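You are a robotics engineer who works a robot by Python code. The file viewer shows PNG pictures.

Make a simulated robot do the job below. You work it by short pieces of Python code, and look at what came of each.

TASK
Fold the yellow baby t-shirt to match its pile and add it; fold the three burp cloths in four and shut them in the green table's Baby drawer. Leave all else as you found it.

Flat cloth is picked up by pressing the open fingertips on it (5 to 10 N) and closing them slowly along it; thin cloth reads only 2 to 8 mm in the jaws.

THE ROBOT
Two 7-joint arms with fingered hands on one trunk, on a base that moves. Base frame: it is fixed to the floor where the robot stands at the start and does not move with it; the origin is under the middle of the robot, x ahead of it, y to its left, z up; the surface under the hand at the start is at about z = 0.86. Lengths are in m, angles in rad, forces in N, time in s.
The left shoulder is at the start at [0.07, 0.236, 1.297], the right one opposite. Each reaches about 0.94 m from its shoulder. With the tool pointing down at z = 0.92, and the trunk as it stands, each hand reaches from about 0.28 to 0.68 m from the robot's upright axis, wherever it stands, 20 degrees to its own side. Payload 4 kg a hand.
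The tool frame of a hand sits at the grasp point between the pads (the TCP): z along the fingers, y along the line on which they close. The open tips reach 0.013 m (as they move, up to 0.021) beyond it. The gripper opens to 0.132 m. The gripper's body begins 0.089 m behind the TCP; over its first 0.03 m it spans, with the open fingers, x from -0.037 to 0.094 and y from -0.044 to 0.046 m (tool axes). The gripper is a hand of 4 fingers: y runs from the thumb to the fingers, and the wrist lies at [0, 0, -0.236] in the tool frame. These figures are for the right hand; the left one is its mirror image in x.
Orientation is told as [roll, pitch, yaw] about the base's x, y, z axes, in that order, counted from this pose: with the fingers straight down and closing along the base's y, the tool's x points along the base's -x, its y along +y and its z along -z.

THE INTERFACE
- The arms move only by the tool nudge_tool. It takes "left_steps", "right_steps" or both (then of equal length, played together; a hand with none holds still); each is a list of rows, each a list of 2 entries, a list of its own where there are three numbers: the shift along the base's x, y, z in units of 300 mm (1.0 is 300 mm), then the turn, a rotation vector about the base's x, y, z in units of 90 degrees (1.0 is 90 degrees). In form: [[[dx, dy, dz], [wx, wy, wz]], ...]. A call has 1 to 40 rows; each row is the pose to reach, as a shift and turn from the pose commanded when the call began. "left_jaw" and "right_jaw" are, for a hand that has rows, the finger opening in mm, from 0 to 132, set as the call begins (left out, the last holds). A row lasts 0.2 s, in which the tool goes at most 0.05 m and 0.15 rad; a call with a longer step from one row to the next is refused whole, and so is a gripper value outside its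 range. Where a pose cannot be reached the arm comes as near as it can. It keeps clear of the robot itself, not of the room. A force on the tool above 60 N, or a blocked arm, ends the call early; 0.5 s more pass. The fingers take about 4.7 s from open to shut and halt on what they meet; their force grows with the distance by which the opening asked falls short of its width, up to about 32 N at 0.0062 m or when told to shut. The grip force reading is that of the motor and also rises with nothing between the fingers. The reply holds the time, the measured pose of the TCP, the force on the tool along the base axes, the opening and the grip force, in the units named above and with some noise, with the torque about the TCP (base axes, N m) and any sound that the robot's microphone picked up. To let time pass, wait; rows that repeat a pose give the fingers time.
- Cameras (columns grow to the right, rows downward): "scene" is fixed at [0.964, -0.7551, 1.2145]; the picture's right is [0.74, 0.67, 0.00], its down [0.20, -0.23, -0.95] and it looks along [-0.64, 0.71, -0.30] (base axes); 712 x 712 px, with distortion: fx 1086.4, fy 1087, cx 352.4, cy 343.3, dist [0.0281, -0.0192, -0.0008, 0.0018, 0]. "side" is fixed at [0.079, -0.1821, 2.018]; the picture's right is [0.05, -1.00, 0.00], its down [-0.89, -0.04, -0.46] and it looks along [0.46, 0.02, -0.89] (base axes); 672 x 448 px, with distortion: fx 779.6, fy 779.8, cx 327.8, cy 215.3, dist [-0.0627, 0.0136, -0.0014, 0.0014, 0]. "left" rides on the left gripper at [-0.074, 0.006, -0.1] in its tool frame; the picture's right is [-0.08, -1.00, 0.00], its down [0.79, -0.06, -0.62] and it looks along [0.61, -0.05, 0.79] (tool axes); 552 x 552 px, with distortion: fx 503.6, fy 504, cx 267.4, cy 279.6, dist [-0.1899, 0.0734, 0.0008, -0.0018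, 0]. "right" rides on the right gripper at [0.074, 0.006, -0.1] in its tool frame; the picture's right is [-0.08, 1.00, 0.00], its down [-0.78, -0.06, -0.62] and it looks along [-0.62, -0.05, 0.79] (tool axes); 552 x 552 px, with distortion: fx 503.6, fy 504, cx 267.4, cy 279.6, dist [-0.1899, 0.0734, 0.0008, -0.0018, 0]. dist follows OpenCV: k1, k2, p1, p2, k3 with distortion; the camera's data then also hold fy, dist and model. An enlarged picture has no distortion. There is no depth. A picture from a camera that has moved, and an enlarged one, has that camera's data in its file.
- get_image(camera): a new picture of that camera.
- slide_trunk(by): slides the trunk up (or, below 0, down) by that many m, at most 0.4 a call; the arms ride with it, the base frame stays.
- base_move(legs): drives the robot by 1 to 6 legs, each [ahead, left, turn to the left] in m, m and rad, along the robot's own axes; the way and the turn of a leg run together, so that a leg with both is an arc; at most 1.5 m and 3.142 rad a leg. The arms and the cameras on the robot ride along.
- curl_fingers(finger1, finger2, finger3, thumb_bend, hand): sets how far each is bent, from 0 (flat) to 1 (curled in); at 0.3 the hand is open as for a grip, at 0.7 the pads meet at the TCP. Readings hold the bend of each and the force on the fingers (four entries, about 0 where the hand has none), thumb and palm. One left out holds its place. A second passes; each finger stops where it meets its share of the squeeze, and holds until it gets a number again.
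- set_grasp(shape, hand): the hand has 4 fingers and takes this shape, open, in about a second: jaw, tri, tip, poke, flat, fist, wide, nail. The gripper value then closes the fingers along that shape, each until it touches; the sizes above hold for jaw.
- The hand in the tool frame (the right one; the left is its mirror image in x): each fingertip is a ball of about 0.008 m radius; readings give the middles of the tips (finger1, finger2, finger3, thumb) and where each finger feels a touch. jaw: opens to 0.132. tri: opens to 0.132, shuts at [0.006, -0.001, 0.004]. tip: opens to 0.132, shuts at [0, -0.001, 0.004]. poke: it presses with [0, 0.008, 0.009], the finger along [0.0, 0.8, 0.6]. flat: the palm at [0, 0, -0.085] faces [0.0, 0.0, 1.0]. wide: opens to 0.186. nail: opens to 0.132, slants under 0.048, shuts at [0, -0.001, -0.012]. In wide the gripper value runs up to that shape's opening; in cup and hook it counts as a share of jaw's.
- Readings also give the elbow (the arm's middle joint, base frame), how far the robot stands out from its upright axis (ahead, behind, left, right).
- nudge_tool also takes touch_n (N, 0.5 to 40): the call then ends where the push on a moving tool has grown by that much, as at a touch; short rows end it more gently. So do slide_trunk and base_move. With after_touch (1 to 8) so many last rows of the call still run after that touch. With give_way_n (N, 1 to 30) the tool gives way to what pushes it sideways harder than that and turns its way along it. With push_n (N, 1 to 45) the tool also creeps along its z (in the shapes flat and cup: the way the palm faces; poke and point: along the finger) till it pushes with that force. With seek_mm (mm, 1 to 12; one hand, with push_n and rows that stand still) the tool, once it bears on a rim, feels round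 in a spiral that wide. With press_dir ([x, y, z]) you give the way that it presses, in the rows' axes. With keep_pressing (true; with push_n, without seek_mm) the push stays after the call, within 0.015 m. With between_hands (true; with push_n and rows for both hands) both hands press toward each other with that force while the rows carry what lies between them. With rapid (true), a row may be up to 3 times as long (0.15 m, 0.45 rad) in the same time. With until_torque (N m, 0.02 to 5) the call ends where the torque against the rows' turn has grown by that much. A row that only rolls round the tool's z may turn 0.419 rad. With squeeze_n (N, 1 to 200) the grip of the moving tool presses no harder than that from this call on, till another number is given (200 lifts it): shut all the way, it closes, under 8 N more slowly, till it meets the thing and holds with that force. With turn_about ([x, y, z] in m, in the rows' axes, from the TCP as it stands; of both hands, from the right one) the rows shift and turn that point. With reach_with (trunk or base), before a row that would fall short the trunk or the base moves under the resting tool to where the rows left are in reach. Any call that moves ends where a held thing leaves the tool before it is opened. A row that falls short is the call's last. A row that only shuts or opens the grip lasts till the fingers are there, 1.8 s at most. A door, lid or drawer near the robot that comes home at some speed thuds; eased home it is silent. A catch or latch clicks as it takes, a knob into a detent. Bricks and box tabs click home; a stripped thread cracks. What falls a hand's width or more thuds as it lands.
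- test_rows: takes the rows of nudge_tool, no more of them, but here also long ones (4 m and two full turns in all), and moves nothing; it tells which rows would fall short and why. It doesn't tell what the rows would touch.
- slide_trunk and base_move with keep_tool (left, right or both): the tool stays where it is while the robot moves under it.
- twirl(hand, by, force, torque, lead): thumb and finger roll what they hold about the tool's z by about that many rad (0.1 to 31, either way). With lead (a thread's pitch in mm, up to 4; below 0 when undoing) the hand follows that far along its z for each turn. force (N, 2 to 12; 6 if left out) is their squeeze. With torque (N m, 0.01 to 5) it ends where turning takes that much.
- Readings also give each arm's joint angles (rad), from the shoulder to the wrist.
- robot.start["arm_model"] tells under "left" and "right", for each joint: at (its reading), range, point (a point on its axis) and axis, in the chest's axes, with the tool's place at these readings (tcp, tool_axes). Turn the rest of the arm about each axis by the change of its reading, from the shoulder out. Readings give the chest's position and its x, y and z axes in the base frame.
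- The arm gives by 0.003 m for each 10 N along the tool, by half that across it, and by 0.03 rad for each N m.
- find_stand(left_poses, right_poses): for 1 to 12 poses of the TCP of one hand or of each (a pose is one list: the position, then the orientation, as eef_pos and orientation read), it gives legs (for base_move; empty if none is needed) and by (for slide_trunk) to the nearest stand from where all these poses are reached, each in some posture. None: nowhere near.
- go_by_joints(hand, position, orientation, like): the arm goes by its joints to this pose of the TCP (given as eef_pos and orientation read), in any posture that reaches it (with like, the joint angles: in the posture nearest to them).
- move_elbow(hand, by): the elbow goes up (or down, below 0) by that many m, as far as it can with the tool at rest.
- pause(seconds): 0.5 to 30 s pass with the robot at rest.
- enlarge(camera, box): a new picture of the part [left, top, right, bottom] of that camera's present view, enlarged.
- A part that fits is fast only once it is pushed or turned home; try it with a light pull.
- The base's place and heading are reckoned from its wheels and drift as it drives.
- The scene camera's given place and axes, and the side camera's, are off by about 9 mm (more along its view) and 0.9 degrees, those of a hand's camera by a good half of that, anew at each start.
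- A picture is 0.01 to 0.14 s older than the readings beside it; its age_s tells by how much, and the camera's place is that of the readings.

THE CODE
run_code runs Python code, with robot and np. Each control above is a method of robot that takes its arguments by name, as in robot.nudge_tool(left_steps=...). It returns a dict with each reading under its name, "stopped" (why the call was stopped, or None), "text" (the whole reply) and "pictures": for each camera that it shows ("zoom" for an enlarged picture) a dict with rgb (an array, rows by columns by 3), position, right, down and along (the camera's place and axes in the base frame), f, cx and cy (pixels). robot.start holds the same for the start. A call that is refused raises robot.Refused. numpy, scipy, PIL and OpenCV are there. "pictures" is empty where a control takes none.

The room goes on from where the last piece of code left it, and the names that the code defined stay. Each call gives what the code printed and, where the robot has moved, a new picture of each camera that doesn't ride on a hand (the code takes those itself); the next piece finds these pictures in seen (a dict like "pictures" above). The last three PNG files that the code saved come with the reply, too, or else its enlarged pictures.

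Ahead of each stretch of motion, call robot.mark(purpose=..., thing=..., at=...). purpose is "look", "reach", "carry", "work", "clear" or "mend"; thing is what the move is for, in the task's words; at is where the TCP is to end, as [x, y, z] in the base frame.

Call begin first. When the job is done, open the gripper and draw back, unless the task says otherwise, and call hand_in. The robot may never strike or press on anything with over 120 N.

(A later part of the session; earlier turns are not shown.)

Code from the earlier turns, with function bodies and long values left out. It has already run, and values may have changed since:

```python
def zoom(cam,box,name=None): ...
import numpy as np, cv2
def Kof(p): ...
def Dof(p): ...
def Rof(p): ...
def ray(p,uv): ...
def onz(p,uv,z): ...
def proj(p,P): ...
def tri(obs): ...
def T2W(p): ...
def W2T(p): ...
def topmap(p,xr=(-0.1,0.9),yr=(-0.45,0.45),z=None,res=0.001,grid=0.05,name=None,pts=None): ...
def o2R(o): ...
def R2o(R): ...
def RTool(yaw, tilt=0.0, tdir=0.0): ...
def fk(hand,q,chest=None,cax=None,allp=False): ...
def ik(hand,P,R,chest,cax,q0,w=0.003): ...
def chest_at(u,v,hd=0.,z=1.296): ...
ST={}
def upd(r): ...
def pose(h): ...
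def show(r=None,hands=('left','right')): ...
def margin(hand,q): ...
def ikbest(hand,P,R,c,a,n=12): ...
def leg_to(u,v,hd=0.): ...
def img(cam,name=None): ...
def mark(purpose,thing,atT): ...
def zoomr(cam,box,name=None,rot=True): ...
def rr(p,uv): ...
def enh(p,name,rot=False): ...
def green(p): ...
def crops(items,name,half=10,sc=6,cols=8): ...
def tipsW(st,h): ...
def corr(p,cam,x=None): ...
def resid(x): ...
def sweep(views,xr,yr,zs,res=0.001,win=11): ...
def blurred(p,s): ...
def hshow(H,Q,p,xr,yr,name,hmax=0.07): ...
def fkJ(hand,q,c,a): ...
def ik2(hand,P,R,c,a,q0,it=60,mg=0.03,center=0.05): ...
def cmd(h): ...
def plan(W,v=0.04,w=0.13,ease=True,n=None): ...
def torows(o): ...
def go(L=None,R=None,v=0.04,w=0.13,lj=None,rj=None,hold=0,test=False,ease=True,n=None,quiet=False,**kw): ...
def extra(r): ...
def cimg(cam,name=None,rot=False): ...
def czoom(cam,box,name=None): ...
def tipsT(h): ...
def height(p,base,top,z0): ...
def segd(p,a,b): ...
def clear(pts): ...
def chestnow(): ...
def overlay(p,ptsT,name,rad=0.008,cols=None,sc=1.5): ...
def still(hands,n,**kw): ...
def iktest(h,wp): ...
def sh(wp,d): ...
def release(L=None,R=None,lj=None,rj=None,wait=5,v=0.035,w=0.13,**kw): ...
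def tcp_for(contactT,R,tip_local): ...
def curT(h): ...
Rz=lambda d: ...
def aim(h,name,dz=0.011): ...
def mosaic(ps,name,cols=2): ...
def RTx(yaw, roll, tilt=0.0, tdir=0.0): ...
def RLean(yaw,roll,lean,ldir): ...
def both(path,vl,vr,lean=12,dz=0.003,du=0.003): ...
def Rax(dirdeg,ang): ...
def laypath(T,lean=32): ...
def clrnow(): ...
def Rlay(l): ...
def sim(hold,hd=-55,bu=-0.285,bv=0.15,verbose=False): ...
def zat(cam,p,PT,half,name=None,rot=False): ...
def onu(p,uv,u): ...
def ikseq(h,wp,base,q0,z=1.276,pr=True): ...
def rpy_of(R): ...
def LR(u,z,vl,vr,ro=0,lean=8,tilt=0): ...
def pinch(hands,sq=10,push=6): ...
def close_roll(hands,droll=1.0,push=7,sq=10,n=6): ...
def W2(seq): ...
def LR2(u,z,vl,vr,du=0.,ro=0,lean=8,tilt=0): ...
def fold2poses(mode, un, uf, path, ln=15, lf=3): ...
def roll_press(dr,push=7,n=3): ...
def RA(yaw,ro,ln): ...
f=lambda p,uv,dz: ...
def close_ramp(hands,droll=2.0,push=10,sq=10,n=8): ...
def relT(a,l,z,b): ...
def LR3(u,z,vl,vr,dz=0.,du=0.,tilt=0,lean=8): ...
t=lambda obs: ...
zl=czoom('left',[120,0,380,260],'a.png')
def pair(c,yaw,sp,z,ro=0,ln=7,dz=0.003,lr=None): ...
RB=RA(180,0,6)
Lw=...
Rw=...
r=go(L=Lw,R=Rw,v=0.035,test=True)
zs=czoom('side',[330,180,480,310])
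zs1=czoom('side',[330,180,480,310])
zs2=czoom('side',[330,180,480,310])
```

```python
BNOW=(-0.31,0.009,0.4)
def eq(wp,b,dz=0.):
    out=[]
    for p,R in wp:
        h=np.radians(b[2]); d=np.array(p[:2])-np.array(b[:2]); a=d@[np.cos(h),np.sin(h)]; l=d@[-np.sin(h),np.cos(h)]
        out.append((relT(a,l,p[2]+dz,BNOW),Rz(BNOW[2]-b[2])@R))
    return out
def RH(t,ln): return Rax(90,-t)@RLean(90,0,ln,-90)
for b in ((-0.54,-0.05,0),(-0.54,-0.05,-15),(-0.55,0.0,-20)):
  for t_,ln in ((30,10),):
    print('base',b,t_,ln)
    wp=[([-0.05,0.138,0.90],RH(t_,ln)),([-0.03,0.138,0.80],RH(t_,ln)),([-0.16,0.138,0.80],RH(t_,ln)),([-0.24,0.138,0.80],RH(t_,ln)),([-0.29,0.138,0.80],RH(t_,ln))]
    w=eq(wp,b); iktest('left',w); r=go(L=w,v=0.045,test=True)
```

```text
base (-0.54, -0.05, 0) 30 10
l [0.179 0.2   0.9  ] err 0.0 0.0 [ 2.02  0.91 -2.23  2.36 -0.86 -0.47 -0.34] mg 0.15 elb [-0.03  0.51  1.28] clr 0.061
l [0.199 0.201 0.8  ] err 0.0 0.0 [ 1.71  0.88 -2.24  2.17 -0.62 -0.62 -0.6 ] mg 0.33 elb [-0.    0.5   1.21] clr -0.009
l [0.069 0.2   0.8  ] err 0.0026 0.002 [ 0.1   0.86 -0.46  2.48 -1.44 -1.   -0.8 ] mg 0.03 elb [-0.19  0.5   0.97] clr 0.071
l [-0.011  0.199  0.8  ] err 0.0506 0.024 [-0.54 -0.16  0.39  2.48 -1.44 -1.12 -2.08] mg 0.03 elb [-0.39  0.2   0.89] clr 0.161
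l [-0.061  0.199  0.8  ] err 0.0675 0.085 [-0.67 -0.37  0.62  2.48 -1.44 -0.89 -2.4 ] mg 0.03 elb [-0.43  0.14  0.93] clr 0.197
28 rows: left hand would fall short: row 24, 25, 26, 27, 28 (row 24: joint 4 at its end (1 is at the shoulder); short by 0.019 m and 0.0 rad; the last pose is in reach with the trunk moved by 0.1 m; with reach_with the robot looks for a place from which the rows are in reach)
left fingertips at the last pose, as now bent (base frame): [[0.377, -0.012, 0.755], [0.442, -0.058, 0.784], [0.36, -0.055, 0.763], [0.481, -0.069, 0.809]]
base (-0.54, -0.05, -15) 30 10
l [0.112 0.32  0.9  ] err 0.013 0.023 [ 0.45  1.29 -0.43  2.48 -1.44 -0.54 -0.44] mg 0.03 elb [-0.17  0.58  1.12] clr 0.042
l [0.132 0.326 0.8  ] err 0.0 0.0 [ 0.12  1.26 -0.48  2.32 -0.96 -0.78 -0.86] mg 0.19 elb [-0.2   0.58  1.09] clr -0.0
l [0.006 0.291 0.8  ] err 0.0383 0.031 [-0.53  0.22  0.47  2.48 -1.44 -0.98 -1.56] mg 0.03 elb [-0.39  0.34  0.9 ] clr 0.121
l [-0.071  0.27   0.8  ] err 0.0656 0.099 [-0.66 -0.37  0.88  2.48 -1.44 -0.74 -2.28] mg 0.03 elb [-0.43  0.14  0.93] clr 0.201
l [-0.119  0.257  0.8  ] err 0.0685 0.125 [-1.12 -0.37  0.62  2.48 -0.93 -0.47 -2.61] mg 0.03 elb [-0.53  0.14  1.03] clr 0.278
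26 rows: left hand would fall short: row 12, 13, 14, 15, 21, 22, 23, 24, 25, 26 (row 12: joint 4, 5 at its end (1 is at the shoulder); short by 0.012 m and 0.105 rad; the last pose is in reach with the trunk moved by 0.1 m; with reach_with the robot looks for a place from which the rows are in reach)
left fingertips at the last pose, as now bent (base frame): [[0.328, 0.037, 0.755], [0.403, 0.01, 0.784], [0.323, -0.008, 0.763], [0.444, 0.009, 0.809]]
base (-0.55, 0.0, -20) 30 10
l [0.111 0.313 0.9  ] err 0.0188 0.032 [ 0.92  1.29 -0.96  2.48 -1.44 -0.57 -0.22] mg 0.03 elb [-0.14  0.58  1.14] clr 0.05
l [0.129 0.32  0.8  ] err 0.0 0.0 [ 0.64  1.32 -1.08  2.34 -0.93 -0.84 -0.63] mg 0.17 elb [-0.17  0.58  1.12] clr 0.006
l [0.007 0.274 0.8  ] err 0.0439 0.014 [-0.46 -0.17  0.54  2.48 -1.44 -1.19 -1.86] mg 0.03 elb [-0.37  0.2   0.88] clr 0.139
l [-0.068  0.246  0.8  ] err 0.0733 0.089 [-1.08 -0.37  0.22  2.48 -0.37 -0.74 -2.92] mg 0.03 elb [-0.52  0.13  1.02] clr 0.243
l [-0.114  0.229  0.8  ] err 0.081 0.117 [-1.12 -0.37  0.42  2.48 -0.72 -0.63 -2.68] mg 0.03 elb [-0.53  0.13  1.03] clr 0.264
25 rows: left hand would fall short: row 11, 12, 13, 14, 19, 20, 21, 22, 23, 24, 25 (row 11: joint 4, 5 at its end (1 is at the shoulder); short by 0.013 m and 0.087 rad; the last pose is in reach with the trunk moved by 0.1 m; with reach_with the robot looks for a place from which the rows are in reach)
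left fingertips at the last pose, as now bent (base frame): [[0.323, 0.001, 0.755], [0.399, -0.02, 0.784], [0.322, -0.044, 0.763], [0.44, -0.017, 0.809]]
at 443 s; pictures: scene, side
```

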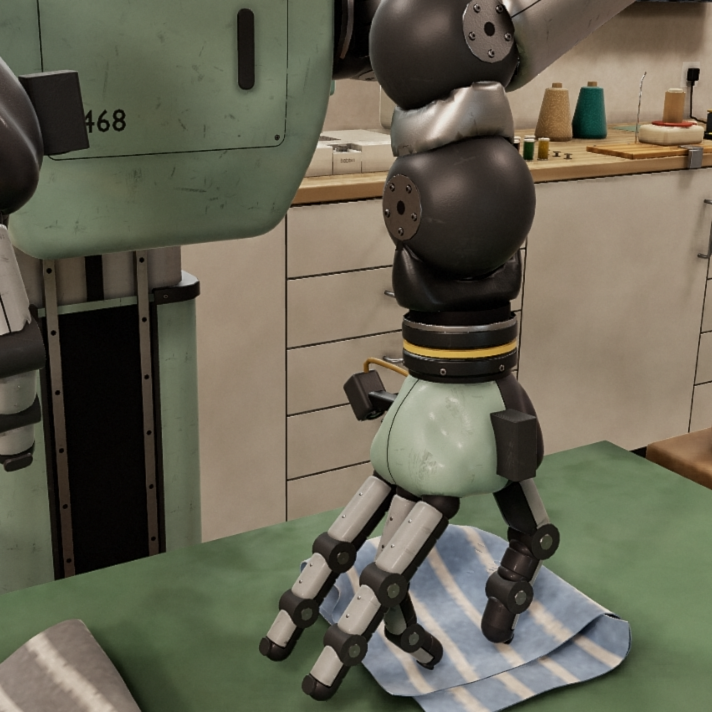

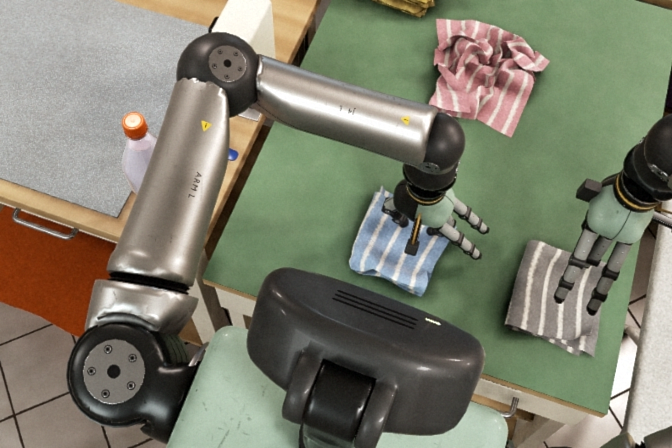

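```python
for b in ((-0.54,0.0,0),(-0.55,-0.03,0)):
    print('base',b)
    wp=[([-0.05,0.138,0.90],RH(28,4)),([-0.03,0.138,0.80],RH(28,4)),([-0.14,0.138,0.80],RH(10,4)),([-0.22,0.138,0.80],RH(-5,4)),([-0.285,0.138,0.80],RH(-14,4))]
    w=eq(wp,b); r=go(L=w,v=0.045,test=True)
    qq=ikseq('left',wp+[([-0.28,0.138,0.90],RH(-10,4)),([0.0,0.11,0.95],RA(40,0,-10)),([0.175,0.095,0.876],RA(0,0,-12)),([0.03,0.13,0.885],RA(75,0,0)),([-0.15,0.13,0.77],RTx(90,20))],b,ST['left_joint angles'],z=1.2)
    qq=ikseq('right',[([0.0,-0.2,1.0],RA(40,0,0)),([0.165,-0.155,0.873],RA(0,0,-8)),([0.16,0.0,0.885],RA(5,0,-15)),([0.12,0.10,0.885],RA(45,0,-20)),([0.02,0.13,0.885],RA(80,0,-20)),([-0.15,0.13,0.77],RA(90,10,-15))],b,ST['right_joint angles'],z=1.2)
```

```text
base (-0.54, 0.0, 0)
28 rows: every row is in reach
left fingertips at the last pose, as now bent (base frame): [[0.363, -0.061, 0.834], [0.427, -0.105, 0.8], [0.351, -0.106, 0.838], [0.472, -0.118, 0.79]]
l [-0.05   0.138  0.9  ] err 0.0 0.0 [ 2.07  0.56 -2.23  2.31 -0.97 -0.42  0.03] mg 0.21 elb [-0.19  0.4   1.33] clr 0.262
l [-0.03   0.138  0.8  ] err 0.0 0.0 [ 1.76  0.56 -2.24  2.11 -0.85 -0.61 -0.19] mg 0.33 elb [-0.17  0.4   1.24] clr 0.2
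l [-0.14   0.138  0.8  ] err 0.0 0.0 [ 1.77  0.59 -2.17  2.27 -1.01 -0.34 -0.01] mg 0.25 elb [-0.17  0.41  1.24] clr 0.212
l [-0.22   0.138  0.8  ] err 0.0 0.0 [ 1.73  0.61 -2.12  2.32 -1.06 -0.12  0.05] mg 0.19 elb [-0.17  0.41  1.23] clr 0.209
l [-0.285  0.138  0.8  ] err 0.0 0.0 [ 1.67  0.62 -2.09  2.39 -1.09 -0.04  0.12] mg 0.12 elb [-0.18  0.42  1.21] clr 0.203
l [-0.28   0.138  0.9  ] err 0.0148 0.039 [ 1.62  0.7  -1.61  2.48 -1.44  0.21  0.23] mg 0.03 elb [-0.19  0.44  1.21] clr 0.213
l [0.   0.11 0.95] err 0.0 0.0 [ 2.13  0.27 -2.17  1.79 -1.14  0.3  -1.01] mg 0.33 elb [-0.18  0.3   1.37] clr 0.293
l [0.175 0.095 0.876] err 0.0 0.0 [ 1.8   0.07 -2.24  0.99 -1.    0.37 -2.12] mg 0.33 elb [-0.13  0.24  1.26] clr 0.228
l [0.03  0.13  0.885] err 0.0 0.0 [ 1.91  0.35 -2.12  1.55 -1.14  0.32 -0.65] mg 0.32 elb [-0.15  0.33  1.3 ] clr 0.212
l [-0.15  0.13  0.77] err 0.0 0.0 [ 1.65  0.42 -2.12  1.79 -1.13  0.3  -0.24] mg 0.33 elb [-0.15  0.36  1.21] clr 0.181
r [ 0.  -0.2  1. ] err 0.0 0.0 [ 2.26  0.51 -2.26  1.75 -1.16  0.52  0.44] mg 0.31 elb [-0.22 -0.38  1.39] clr 0.566
r [ 0.165 -0.155  0.873] err 0.0 0.0 [ 1.8   0.19 -2.24  1.01 -1.04  0.41  0.91] mg 0.33 elb [-0.13 -0.27  1.26] clr 0.476
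r [0.16  0.    0.885] err 0.0 0.0 [ 1.79 -0.06 -2.16  0.98 -1.03  0.29  1.05] mg 0.34 elb [-0.13 -0.19  1.26] clr 0.341
r [0.12  0.1   0.885] err 0.0 0.0 [ 1.83 -0.08 -2.17  1.15 -0.77  0.3   0.6 ] mg 0.32 elb [-0.14 -0.18  1.27] clr 0.293
r [0.02  0.13  0.885] err 0.0 0.0 [ 1.91 -0.03 -2.19  1.43 -0.62  0.37  0.22] mg 0.38 elb [-0.14 -0.2   1.3 ] clr 0.294
r [-0.15  0.13  0.77] err 0.0 0.0 [ 1.73 -0.08 -2.21  1.65 -0.62  0.24  0.18] mg 0.32 elb [-0.13 -0.18  1.24] clr 0.313
base (-0.55, -0.03, 0)
28 rows: every row is in reach
left fingertips at the last pose, as now bent (base frame): [[0.381, -0.035, 0.834], [0.445, -0.079, 0.8], [0.369, -0.08, 0.838], [0.49, -0.092, 0.79]]
l [-0.05   0.138  0.9  ] err 0.0 0.0 [ 2.05  0.68 -2.23  2.29 -0.97 -0.42 -0.1 ] mg 0.22 elb [-0.22  0.41  1.32] clr 0.269
l [-0.03   0.138  0.8  ] err 0.0 0.0 [ 1.75  0.67 -2.24  2.1  -0.81 -0.59 -0.32] mg 0.33 elb [-0.2   0.4   1.23] clr 0.213
l [-0.14   0.138  0.8  ] err 0.0 0.0 [ 1.78  0.69 -2.19  2.26 -1.   -0.33 -0.13] mg 0.26 elb [-0.2   0.41  1.24] clr 0.233
l [-0.22   0.138  0.8  ] err 0.0 0.0 [ 1.75  0.71 -2.15  2.31 -1.07 -0.11 -0.06] mg 0.2 elb [-0.2   0.41  1.23] clr 0.236
l [-0.285  0.138  0.8  ] err 0.0 0.0 [ 1.69  0.73 -2.12  2.39 -1.1  -0.02  0.  ] mg 0.13 elb [-0.21  0.42  1.22] clr 0.233
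l [-0.28   0.138  0.9  ] err 0.0139 0.036 [ 1.65  0.82 -1.64  2.48 -1.44  0.23  0.11] mg 0.03 elb [-0.22  0.44  1.22] clr 0.25
l [0.   0.11 0.95] err 0.0 0.0 [ 2.14  0.33 -2.2   1.79 -1.14  0.29 -1.08] mg 0.32 elb [-0.19  0.3   1.37] clr 0.293
l [0.175 0.095 0.876] err 0.0 0.0 [ 1.79  0.11 -2.24  0.96 -1.    0.37 -2.19] mg 0.33 elb [-0.14  0.22  1.26] clr 0.238
l [0.03  0.13  0.885] err 0.0 0.0 [ 1.91  0.4  -2.15  1.53 -1.15  0.33 -0.72] mg 0.32 elb [-0.17  0.32  1.29] clr 0.216
l [-0.15  0.13  0.77] err 0.0 0.0 [ 1.67  0.48 -2.15  1.78 -1.14  0.31 -0.32] mg 0.33 elb [-0.16  0.34  1.21] clr 0.196
r [ 0.  -0.2  1. ] err 0.0 0.0 [ 2.23  0.43 -2.24  1.7  -1.14  0.55  0.48] mg 0.32 elb [-0.22 -0.39  1.39] clr 0.566
r [ 0.165 -0.155  0.873] err 0.0 0.0 [ 1.77  0.09 -2.24  0.88 -1.06  0.45  0.89] mg 0.33 elb [-0.14 -0.27  1.25] clr 0.473
r [0.16  0.    0.885] err 0.0 0.0 [ 1.73 -0.18 -2.15  0.77 -1.08  0.33  0.98] mg 0.22 elb [-0.15 -0.18  1.24] clr 0.341
r [0.12  0.1   0.885] err 0.0 0.0 [ 1.75 -0.17 -2.09  0.96 -0.87  0.31  0.51] mg 0.24 elb [-0.15 -0.18  1.25] clr 0.293
r [0.02  0.13  0.885] err 0.0 0.0 [ 1.83 -0.08 -2.09  1.28 -0.74  0.38  0.14] mg 0.32 elb [-0.15 -0.21  1.27] clr 0.294
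r [-0.15  0.13  0.77] err 0.0 0.0 [ 1.62 -0.11 -2.08  1.52 -0.78  0.24  0.08] mg 0.29 elb [-0.14 -0.2   1.2 ] clr 0.313
at 443 s; pictures: scene, side
```

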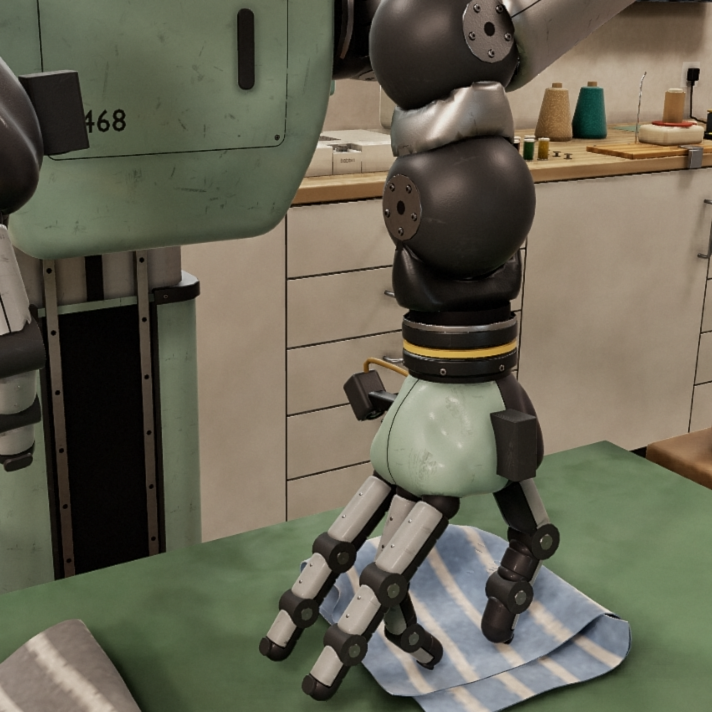

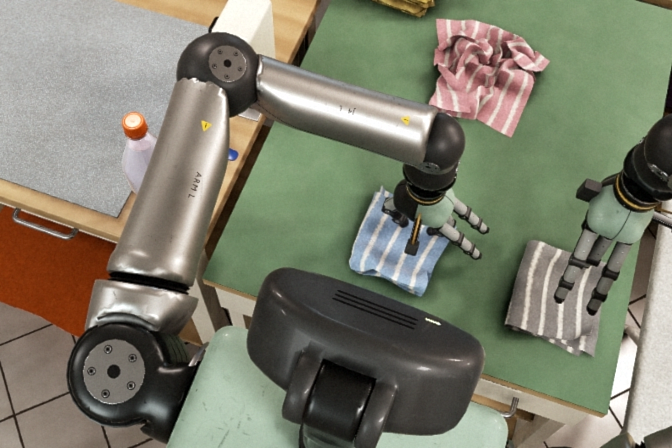

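```python
mark('reach',"Baby drawer's handle",[-0.03,0.138,0.80])
go(L=[([0.213,0.016,0.880],RB),([0.218,0.02,0.90],RB)],v=0.008,quiet=True)
go(L=[([0.21,0.07,0.945],RA(140,0,6)),([0.172,0.145,0.945],RH(28,4))],v=0.035,lj=28)
zs=czoom('side',[330,170,480,300]); 
lg=leg_to(-0.54,0.0,0.0); print(lg)
r=upd(robot.base_move(legs=[[float(x) for x in lg]])); show(r); print(r['stopped'])
pl=cimg('left','a.png'); zs=czoom('side',[200,150,650,448],'b.png')
```

```text
L T [0.1712 0.1461 0.9446] o [-27.8   3.8  88. ] open 0.0281 gf 0.1 F [ 0.2  0.3 -0.3] ff [0.0, 0.1, 0.1, 0.1, 0.1, 0.0] q [ 2.2   0.56 -2.19  2.38 -1.01 -0.3   0.11] elb [0.01 0.41 1.37]
t 448.0 base [-0.31   0.009] 0.4 chest z 1.2001
[-0.2298961413385315, -0.007681134655529789, -0.007469985083053021]
L T [-0.0619  0.1329  0.9446] o [-27.8   3.9  87.4] open 0.0281 gf 0.1 F [ 0.4  0.3 -0.1] ff [0.0, 0.0, 0.0, 0.1, 0.1, 0.0] q [ 2.2   0.56 -2.19  2.38 -1.01 -0.3   0.11] elb [-0.22  0.4   1.37]
R T [-0.0683 -0.2324  1.0398] o [-0.2 -5.8 89.5] open 0.0294 gf 0.0 F [ 0.   0.2 -0.2] ff [0.0, 0.0, 0.0, 0.1, 0.0, 0.0] q [ 2.35  0.82 -2.11  2.   -1.31  0.52 -0.44] elb [-0.28 -0.47  1.37]
t 450.4 base [-0.548  0.004] -0.1 chest z 1.2
None
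at 450 s; pictures: scene, side, a.png, b.png
```

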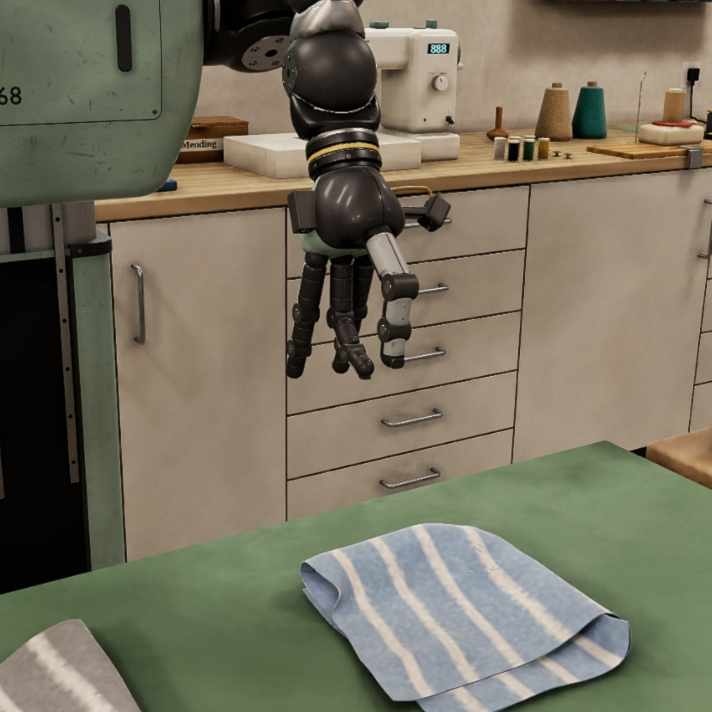

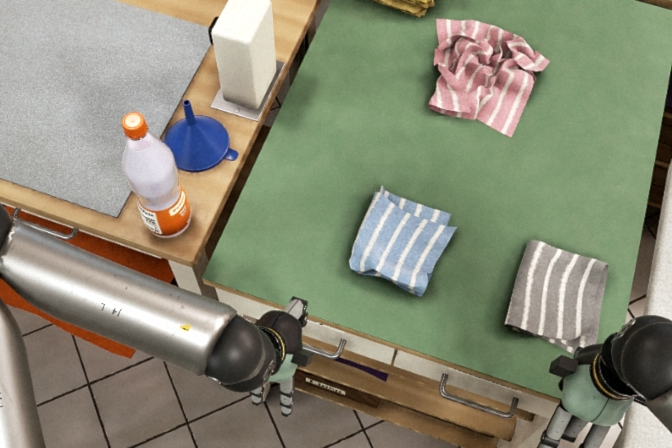

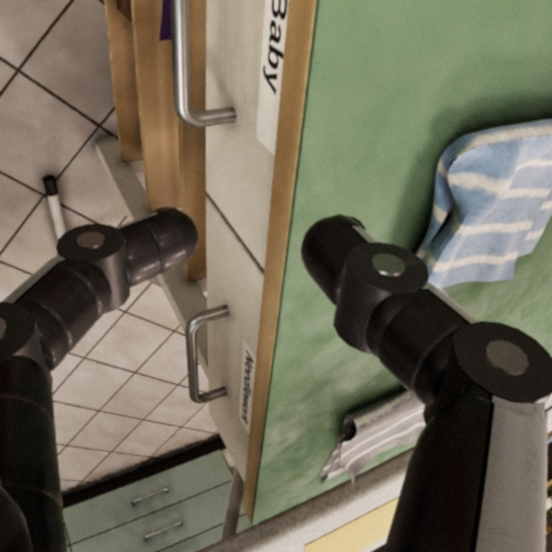

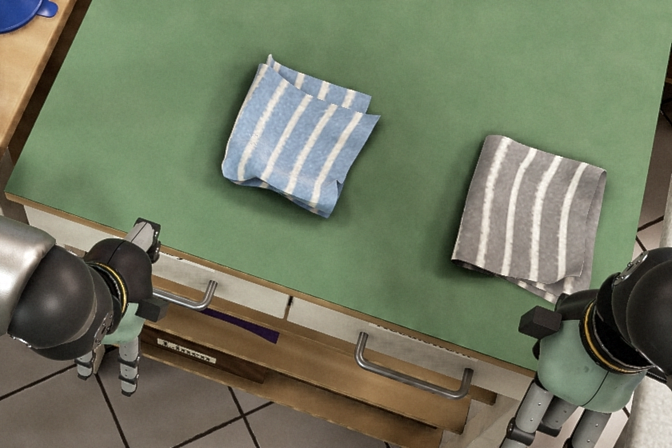

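```python
zl=czoom('left',[130,0,330,200]); zs2=czoom('side',[300,310,390,385]); mosaic([zl,zs2],'a.png',2)
print('bend',t([(pl,(187,116)),(zs,(203,306))]),'root',t([(pl,(233,116)),(zs,(213,284))]))
print('N bend',t([(pl,(190,325)),(zs,(358,360))]),'N root',t([(pl,(227,310)),(zs,(363,335))]))
print('table edge',f(pl,(318,10),0),f(pl,(290,230),0),f(pl,(253,525),0))
```

```text
Traceback (most recent call last):
  File "code181", line 1, in <module>
    zl=czoom('left',[130,0,330,200]); zs2=czoom('side',[300,310,390,385]); mosaic([zl,zs2],'a.png',2)
                                                                           ~~~~~~^^^^^^^^^^^^^^^^^^^^
  File "code50", line 11, in mosaic
    Image.fromarray(np.vstack([np.hstack(t[i:i+cols]) for i in range(0,len(t),cols)])).save(name)
                               ~~~~~~~~~^^^^^^^^^^^^^
ValueError: all the input array dimensions except for the concatenation axis must match exactly, but along dimension 0, the array at index 0 has size 552 and the array at index 1 has size 448
at 450 s; pictures: 650_zoom.png, 651_zoom.png
```

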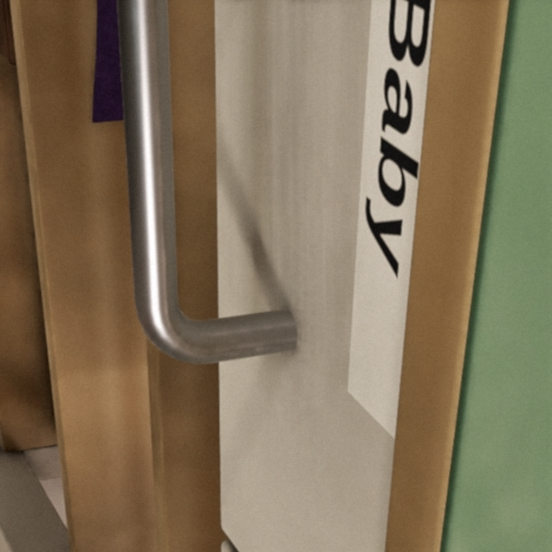

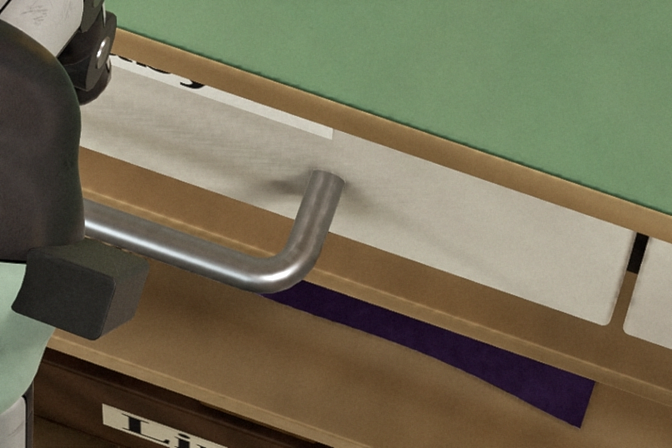

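```python
print('bend',t([(zl,(168,335)),(zs2,(285,272))]),'root',t([(zl,(296,331)),(zs2,(329,177))]),'label corner',t([(zl,(349,391)),(zs2,(332,139))]),'front low corner',t([(zl,(222,530)),(zs2,(608,325))]))
print('table edge',f(pl,(318,10),0),f(pl,(290,230),0),f(pl,(253,525),0))
print('side edge',f(zs2,(300,85),0),f(zs2,(660,203),0))
```

```text
bend (array([-0.017,  0.086,  0.763]), np.float64(0.0002)) root (array([0.013, 0.083, 0.765]), np.float64(0.0005)) label corner (array([0.013, 0.083, 0.796]), np.float64(0.0004)) front low corner (array([ 0.014, -0.003,  0.714]), np.float64(0.0005))
table edge [0.002 0.168] [0.002 0.064] [ 0.002 -0.325]
side edge [0.004 0.09 ] [ 0.005 -0.009]
at 450 s; pictures: none, as the robot has not moved
```

```python
BNOW=(-0.548,0.004,-0.1)
for lnE in (40,50):
    wp=[([-0.075,0.138,0.86],RH(42,6)),([-0.045,0.14,0.785],RH(50,10)),([-0.017,0.14,0.761],RH(50,10)),([-0.10,0.14,0.761],RH(50,lnE*0.45)),([-0.19,0.14,0.761],RH(48,lnE*0.75)),([-0.285,0.14,0.761],RH(46,lnE))]
    iktest('left',wp); r=go(L=wp,v=0.04,test=True)
```

```text
l [-0.075  0.138  0.86 ] err 0.0 0.0 [ 1.81  0.54 -2.23  2.41 -1.07 -0.98  0.15] mg 0.1 elb [-0.17  0.4   1.25] clr 0.213
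l [-0.045  0.14   0.785] err 0.0 0.0 [ 1.28  0.86 -2.24  2.21  0.43 -1.09 -1.56] mg 0.3 elb [-0.25  0.49  1.11] clr 0.237
l [-0.017  0.14   0.761] err 0.0 0.0 [ 1.25  0.83 -2.19  2.09  0.32 -1.02 -1.46] mg 0.38 elb [-0.24  0.48  1.1 ] clr 0.223
l [-0.1    0.14   0.761] err 0.0 0.0 [ 1.05  0.96 -2.24  2.24  0.75 -0.84 -1.92] mg 0.27 elb [-0.3   0.51  1.07] clr 0.291
l [-0.19   0.14   0.761] err 0.0 0.0 [ 0.86  1.16 -2.24  2.34  0.75 -0.49 -2.05] mg 0.18 elb [-0.37  0.55  1.08] clr 0.366
l [-0.285  0.14   0.761] err 0.0 0.0 [ 0.64  1.29 -2.24  2.36  0.73 -0.17 -2.16] mg 0.15 elb [-0.42  0.57  1.09] clr 0.426
14 rows: every row is in reach
left fingertips at the last pose, as now bent (base frame): [[0.171, -0.012, 0.684], [0.215, -0.054, 0.743], [0.141, -0.04, 0.704], [0.244, -0.062, 0.775]]
l [-0.075  0.138  0.86 ] err 0.0 0.0 [ 1.81  0.54 -2.23  2.41 -1.07 -0.98  0.15] mg 0.1 elb [-0.17  0.4   1.25] clr 0.213
l [-0.045  0.14   0.785] err 0.0 0.0 [ 1.28  0.86 -2.24  2.21  0.43 -1.09 -1.56] mg 0.3 elb [-0.25  0.49  1.11] clr 0.237
l [-0.017  0.14   0.761] err 0.0 0.0 [ 1.25  0.83 -2.19  2.09  0.32 -1.02 -1.46] mg 0.38 elb [-0.24  0.48  1.1 ] clr 0.223
l [-0.1    0.14   0.761] err 0.0 0.0 [ 1.07  1.02 -2.24  2.23  0.65 -0.71 -1.85] mg 0.29 elb [-0.31  0.52  1.09] clr 0.297
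l [-0.19   0.14   0.761] err 0.0 0.0 [ 0.92  1.22 -2.24  2.28  0.6  -0.29 -1.94] mg 0.23 elb [-0.37  0.56  1.1 ] clr 0.35
l [-0.285  0.14   0.761] err 0.0 0.0 [ 0.74  1.34 -2.24  2.27  0.56  0.07 -2.03] mg 0.24 elb [-0.42  0.57  1.11] clr 0.404
14 rows: every row is in reach
left fingertips at the last pose, as now bent (base frame): [[0.174, -0.015, 0.681], [0.214, -0.055, 0.743], [0.141, -0.036, 0.705], [0.243, -0.063, 0.775]]
at 450 s; pictures: scene, side
```

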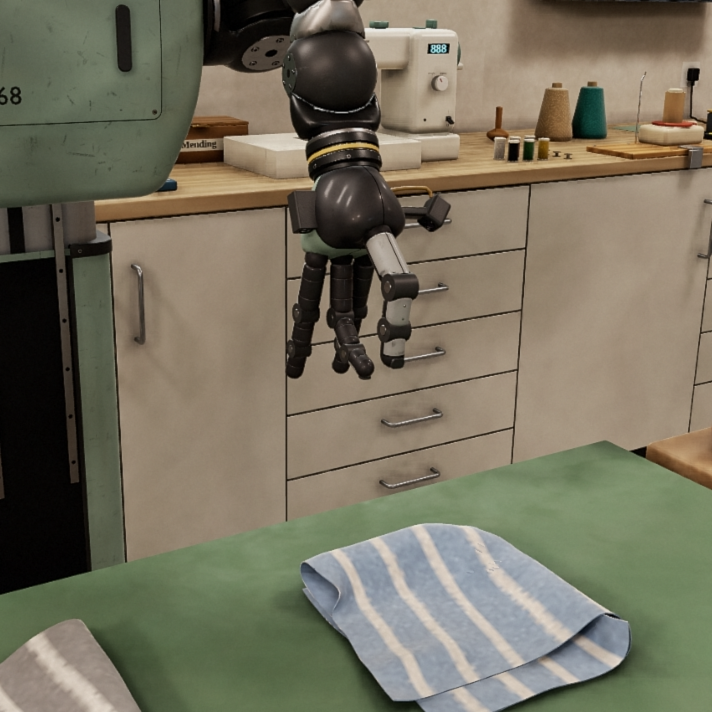

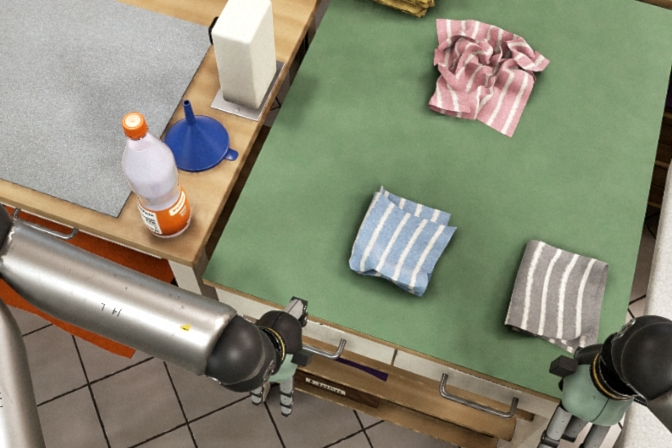

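```python
RHg=RH(50,10)
go(L=[([-0.078,0.138,0.86],RH(41,6)),([-0.062,0.14,0.80],RH(49,10)),([-0.042,0.14,0.782],RHg)],v=0.028,lj=28)
pl=cimg('left')
bar=np.array([T2W([-0.021,v,0.764]) for v in (0.10,0.14,0.18)]); 
overlay(pl,np.vstack([tipsT('left'),[[-0.021,v,0.764] for v in (0.10,0.14,0.18)]]),'a.png',cols=[(0,255,255)]*4+[(255,0,0)]*3)
```

```text
L T [-0.0422  0.1388  0.7818] o [-50.2   6.5  82.4] open 0.0281 gf 0.1 F [ 0.6  0.2 -0.2] ff [0.0, 0.0, 0.0, 0.1, 0.0, 0.0] q [ 1.51  0.72 -2.52  2.21  0.43 -1.12 -1.31] elb [-0.2   0.45  1.16]
t 453.3 base [-0.548  0.004] -0.1 chest z 1.1997
at 453 s; pictures: scene, side, a.png
```

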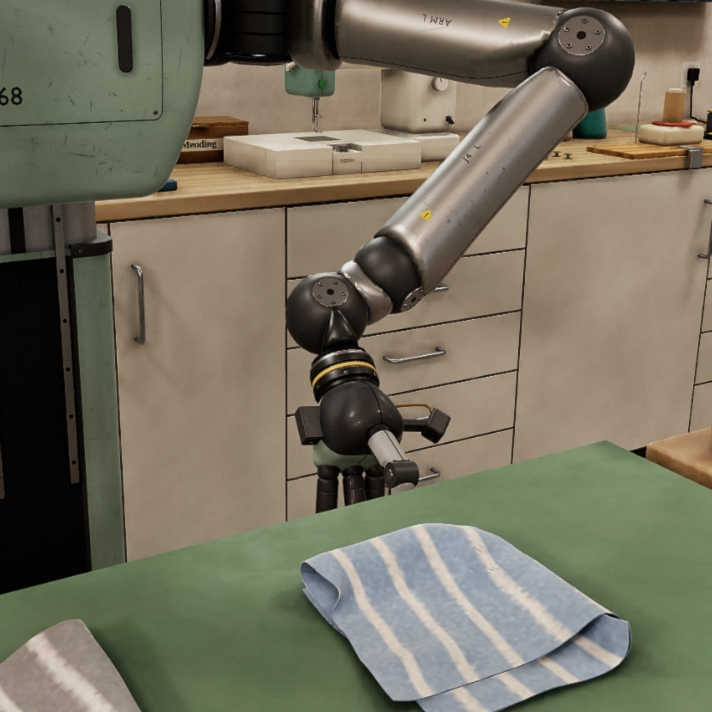

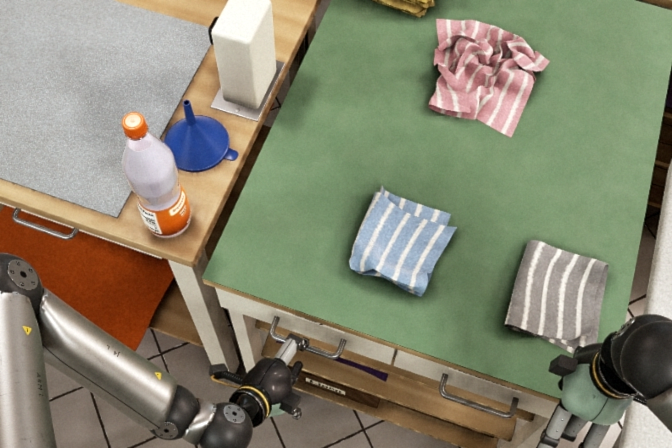

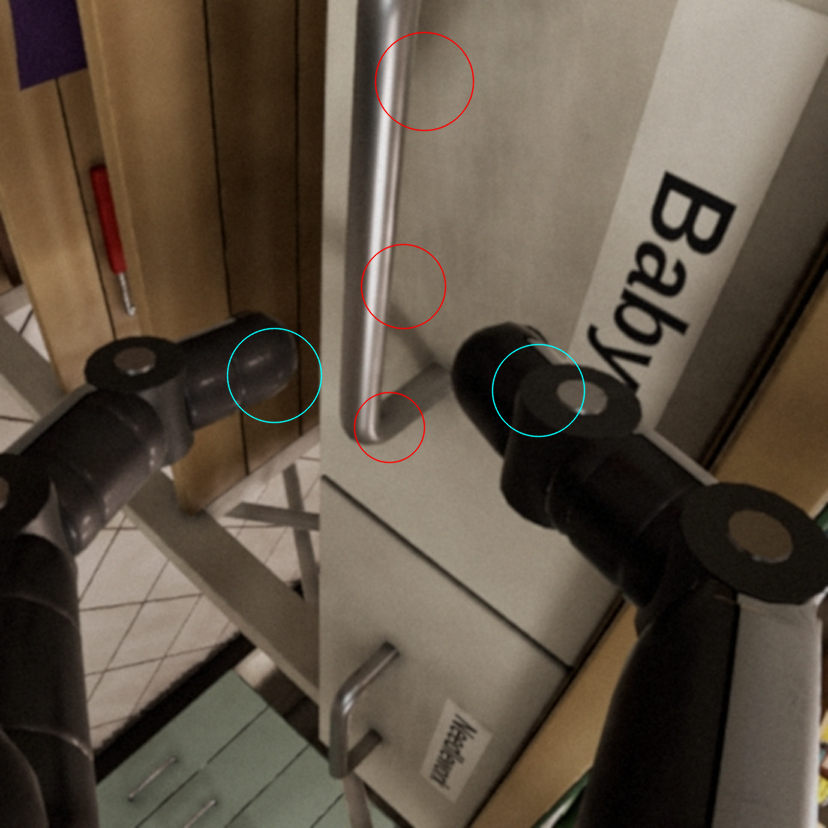

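```python
print(t([(pl,(362/1.5,432/1.5)),(zs2,(285,272))]))
r=go(L=[([-0.018,0.14,0.760],RHg)],v=0.006,touch_n=4); print(r['stopped'])
pl0=cimg('left')
still(('left',),2,left_jaw=0.,squeeze_n=25)
pl=cimg('left'); mosaic([pl0,pl],'a.png',2); print(ST.get('left_touch'))
```

```text
(array([-0.016,  0.086,  0.753]), np.float64(0.0016))
L T [-0.0178  0.1402  0.7596] o [-50.5   6.6  82.4] open 0.0281 gf 0.1 F [-0.1  0.1  0.2] ff [0.1, 0.0, 0.0, 0.0, 0.0, 0.1] q [ 1.3   0.81 -2.27  2.1   0.36 -1.03 -1.44] elb [-0.23  0.47  1.11]
t 455.3 base [-0.548  0.004] -0.1 chest z 1.1992
None
L T [-0.0166  0.1408  0.7575] o [-50.4   6.4  82.4] open 0.0046 gf 24.9 F [ 3.7 -0.9 -5.2] ff [0.1, 15.1, 0.0, 0.0, 7.4, 0.1] q [ 1.3   0.8  -2.27  2.09  0.36 -1.03 -1.44] elb [-0.23  0.47  1.11]
t 457.4 base [-0.548  0.004] -0.1 chest z 1.199
left joints allow a turn about the tool's z of: [1.745, -6.109]
[None, [0.0013, 0.0072, -0.0025], None, [0.0006, -0.0004, -0.0035]]
at 458 s; pictures: scene, side, a.png
```

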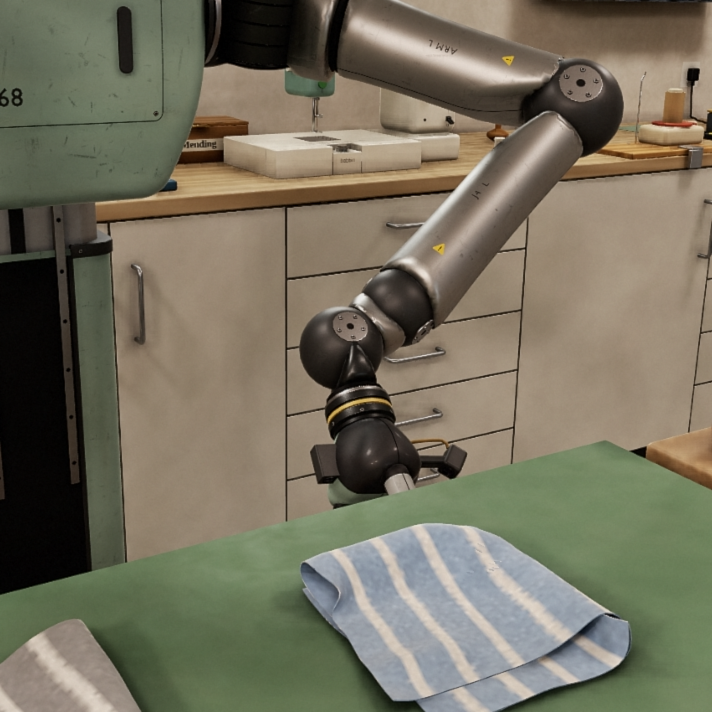

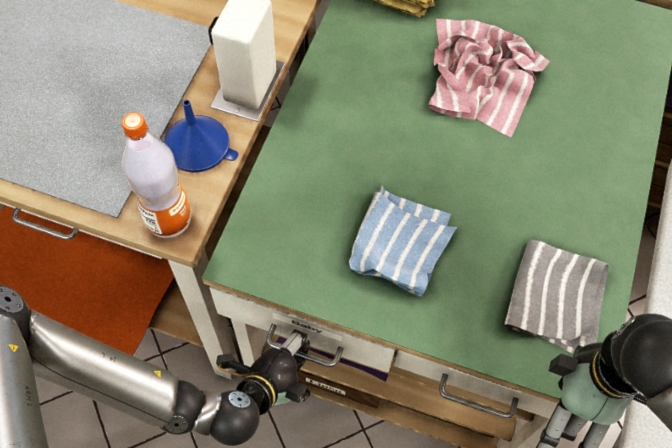

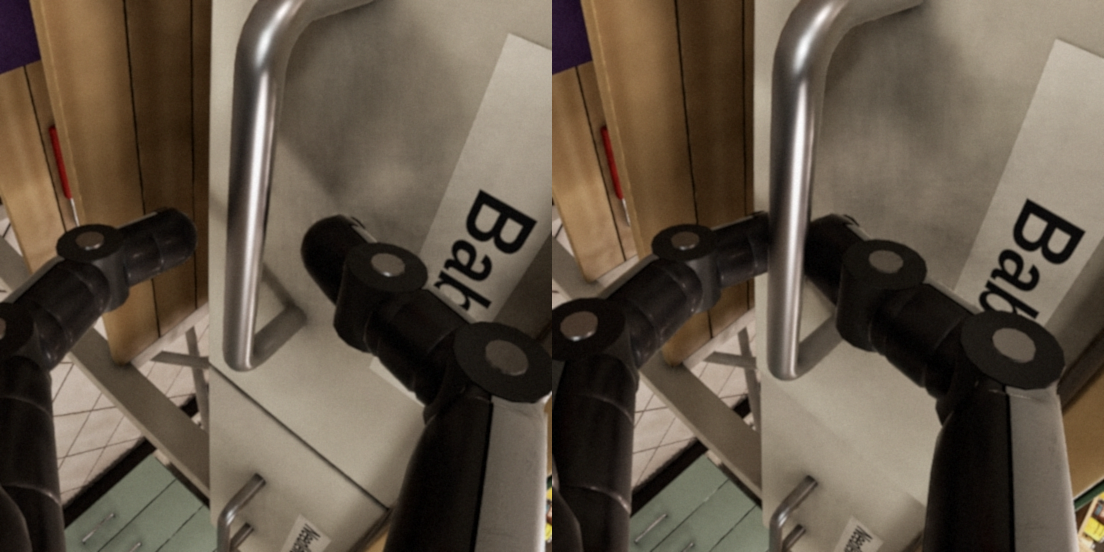

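```python
mark('work','Baby drawer',[-0.285,0.14,0.758])
r=go(L=[([-0.09,0.1405,0.758],RH(50,18)),([-0.17,0.1405,0.758],RH(50,27))],v=0.018)
zs=czoom('side',[170,268,440,448],'a.png'); pr=cimg('right','b.png')
```

```text
STOPPED: stopped in row 1 (left hand): the held thing left the tool; the commanded pose is now the measured one
L T [-0.0246  0.1411  0.757 ] o [-50.6   7.   81.6] open 0.0 gf 25.4 F [ 2.7 -0.1 -0.7] ff [0.1, 0.0, 0.0, 0.0, 0.0, 0.0] q [ 1.28  0.82 -2.28  2.11  0.43 -1.01 -1.51] elb [-0.24  0.48  1.11]
t 458.3 base [-0.548  0.004] -0.1 chest z 1.1991
  !! left off by 0.145
at 458 s; pictures: scene, side, a.png, b.png
```

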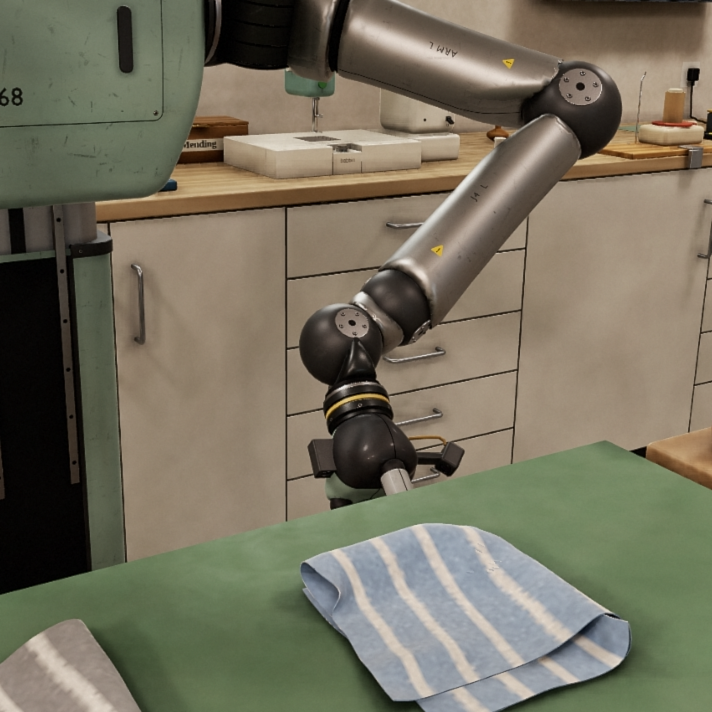

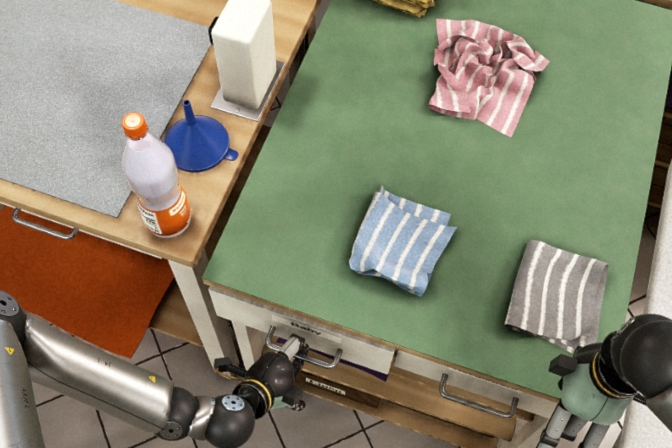

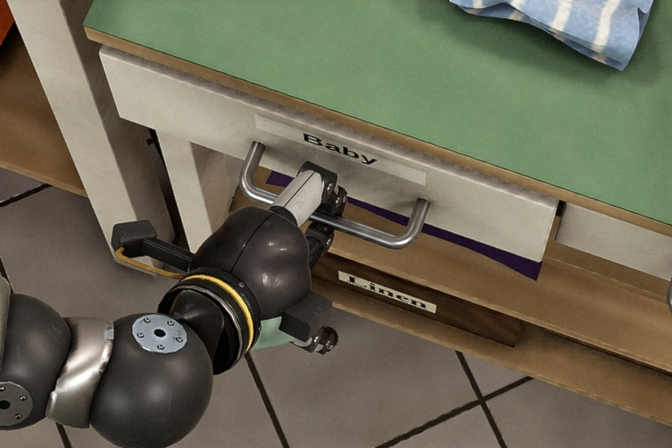

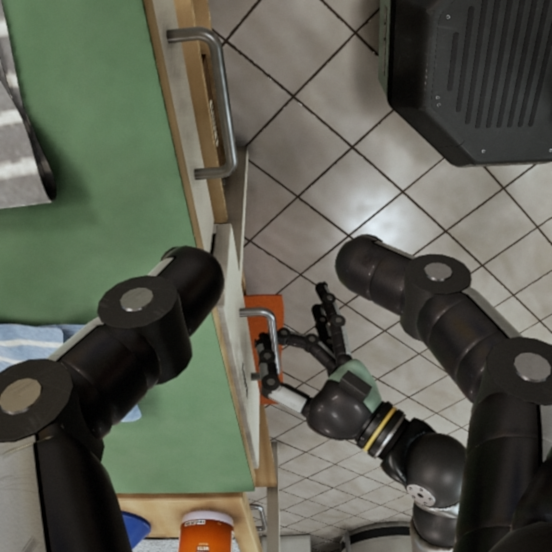

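```python
show(None)
print(curT('left'), tipsT('left'))
wp=[([-0.07,0.14,0.758],RH(50,16)),([-0.17,0.14,0.758],RH(50,28)),([-0.285,0.14,0.758],RH(50,40))]
r=go(L=wp,test=True); print(r['text'][:400])
iktest('left',wp)
p=cimg('scene','s.png'); p2=cimg('side','d.png'); p3=cimg('left','l.png')
```

```text
L T [-0.0246  0.1411  0.757 ] o [-50.6   7.   81.6] open 0.0 gf 25.4 F [ 2.7 -0.1 -0.7] ff [0.1, 0.0, 0.0, 0.0, 0.0, 0.0] q [ 1.28  0.82 -2.28  2.11  0.43 -1.01 -1.51] elb [-0.24  0.48  1.11]
R T [-0.0674 -0.2322  1.0393] o [-0.2 -5.8 89.5] open 0.0294 gf 0.0 F [ 0.3  0.2 -0.1] ff [0.1, 0.1, 0.0, 0.0, 0.0, 0.0] q [ 2.35  0.82 -2.11  2.   -1.31  0.52 -0.44] elb [-0.28 -0.47  1.37]
t 458.3 base [-0.548  0.004] -0.1 chest z 1.1991
[-0.02525617  0.14117926  0.75733808] [[-0.08896128  0.16517066  0.68439896]
 [-0.02521419  0.13954366  0.75035892]
 [-0.09319417  0.11985815  0.69092961]
 [-0.0234502   0.14100795  0.7585323 ]]
8 rows: every row is in reach
left fingertips at the last pose, as now bent (base frame): [[0.181, -0.017, 0.678], [0.225, -0.056, 0.752], [0.151, -0.046, 0.698], [0.229, -0.055, 0.76]]
every row is in reach
left fingertips at the last pose, as now bent (base frame): [[0.181, -0.017, 0.678], [0.225, -0.056, 0.752], [0.151, -0.046, 0.698], [0.229, -0.055, 0.76]]
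l [-0.07   0.14   0.758] err 0.0 0.0 [ 1.13  0.92 -2.24  2.19  0.63 -0.89 -1.78] mg 0.33 elb [-0.28  0.5   1.08] clr 0.266
l [-0.17   0.14   0.758] err 0.0 0.0 [ 0.87  1.11 -2.24  2.3   0.8  -0.53 -2.07] mg 0.21 elb [-0.35  0.54  1.07] clr 0.352
l [-0.285  0.14   0.758] err 0.0 0.0 [ 0.59  1.26 -2.24  2.33  0.82 -0.12 -2.24] mg 0.19 elb [-0.42  0.56  1.08] clr 0.422
at 458 s; pictures: scene, side, s.png, d.png, l.png
```

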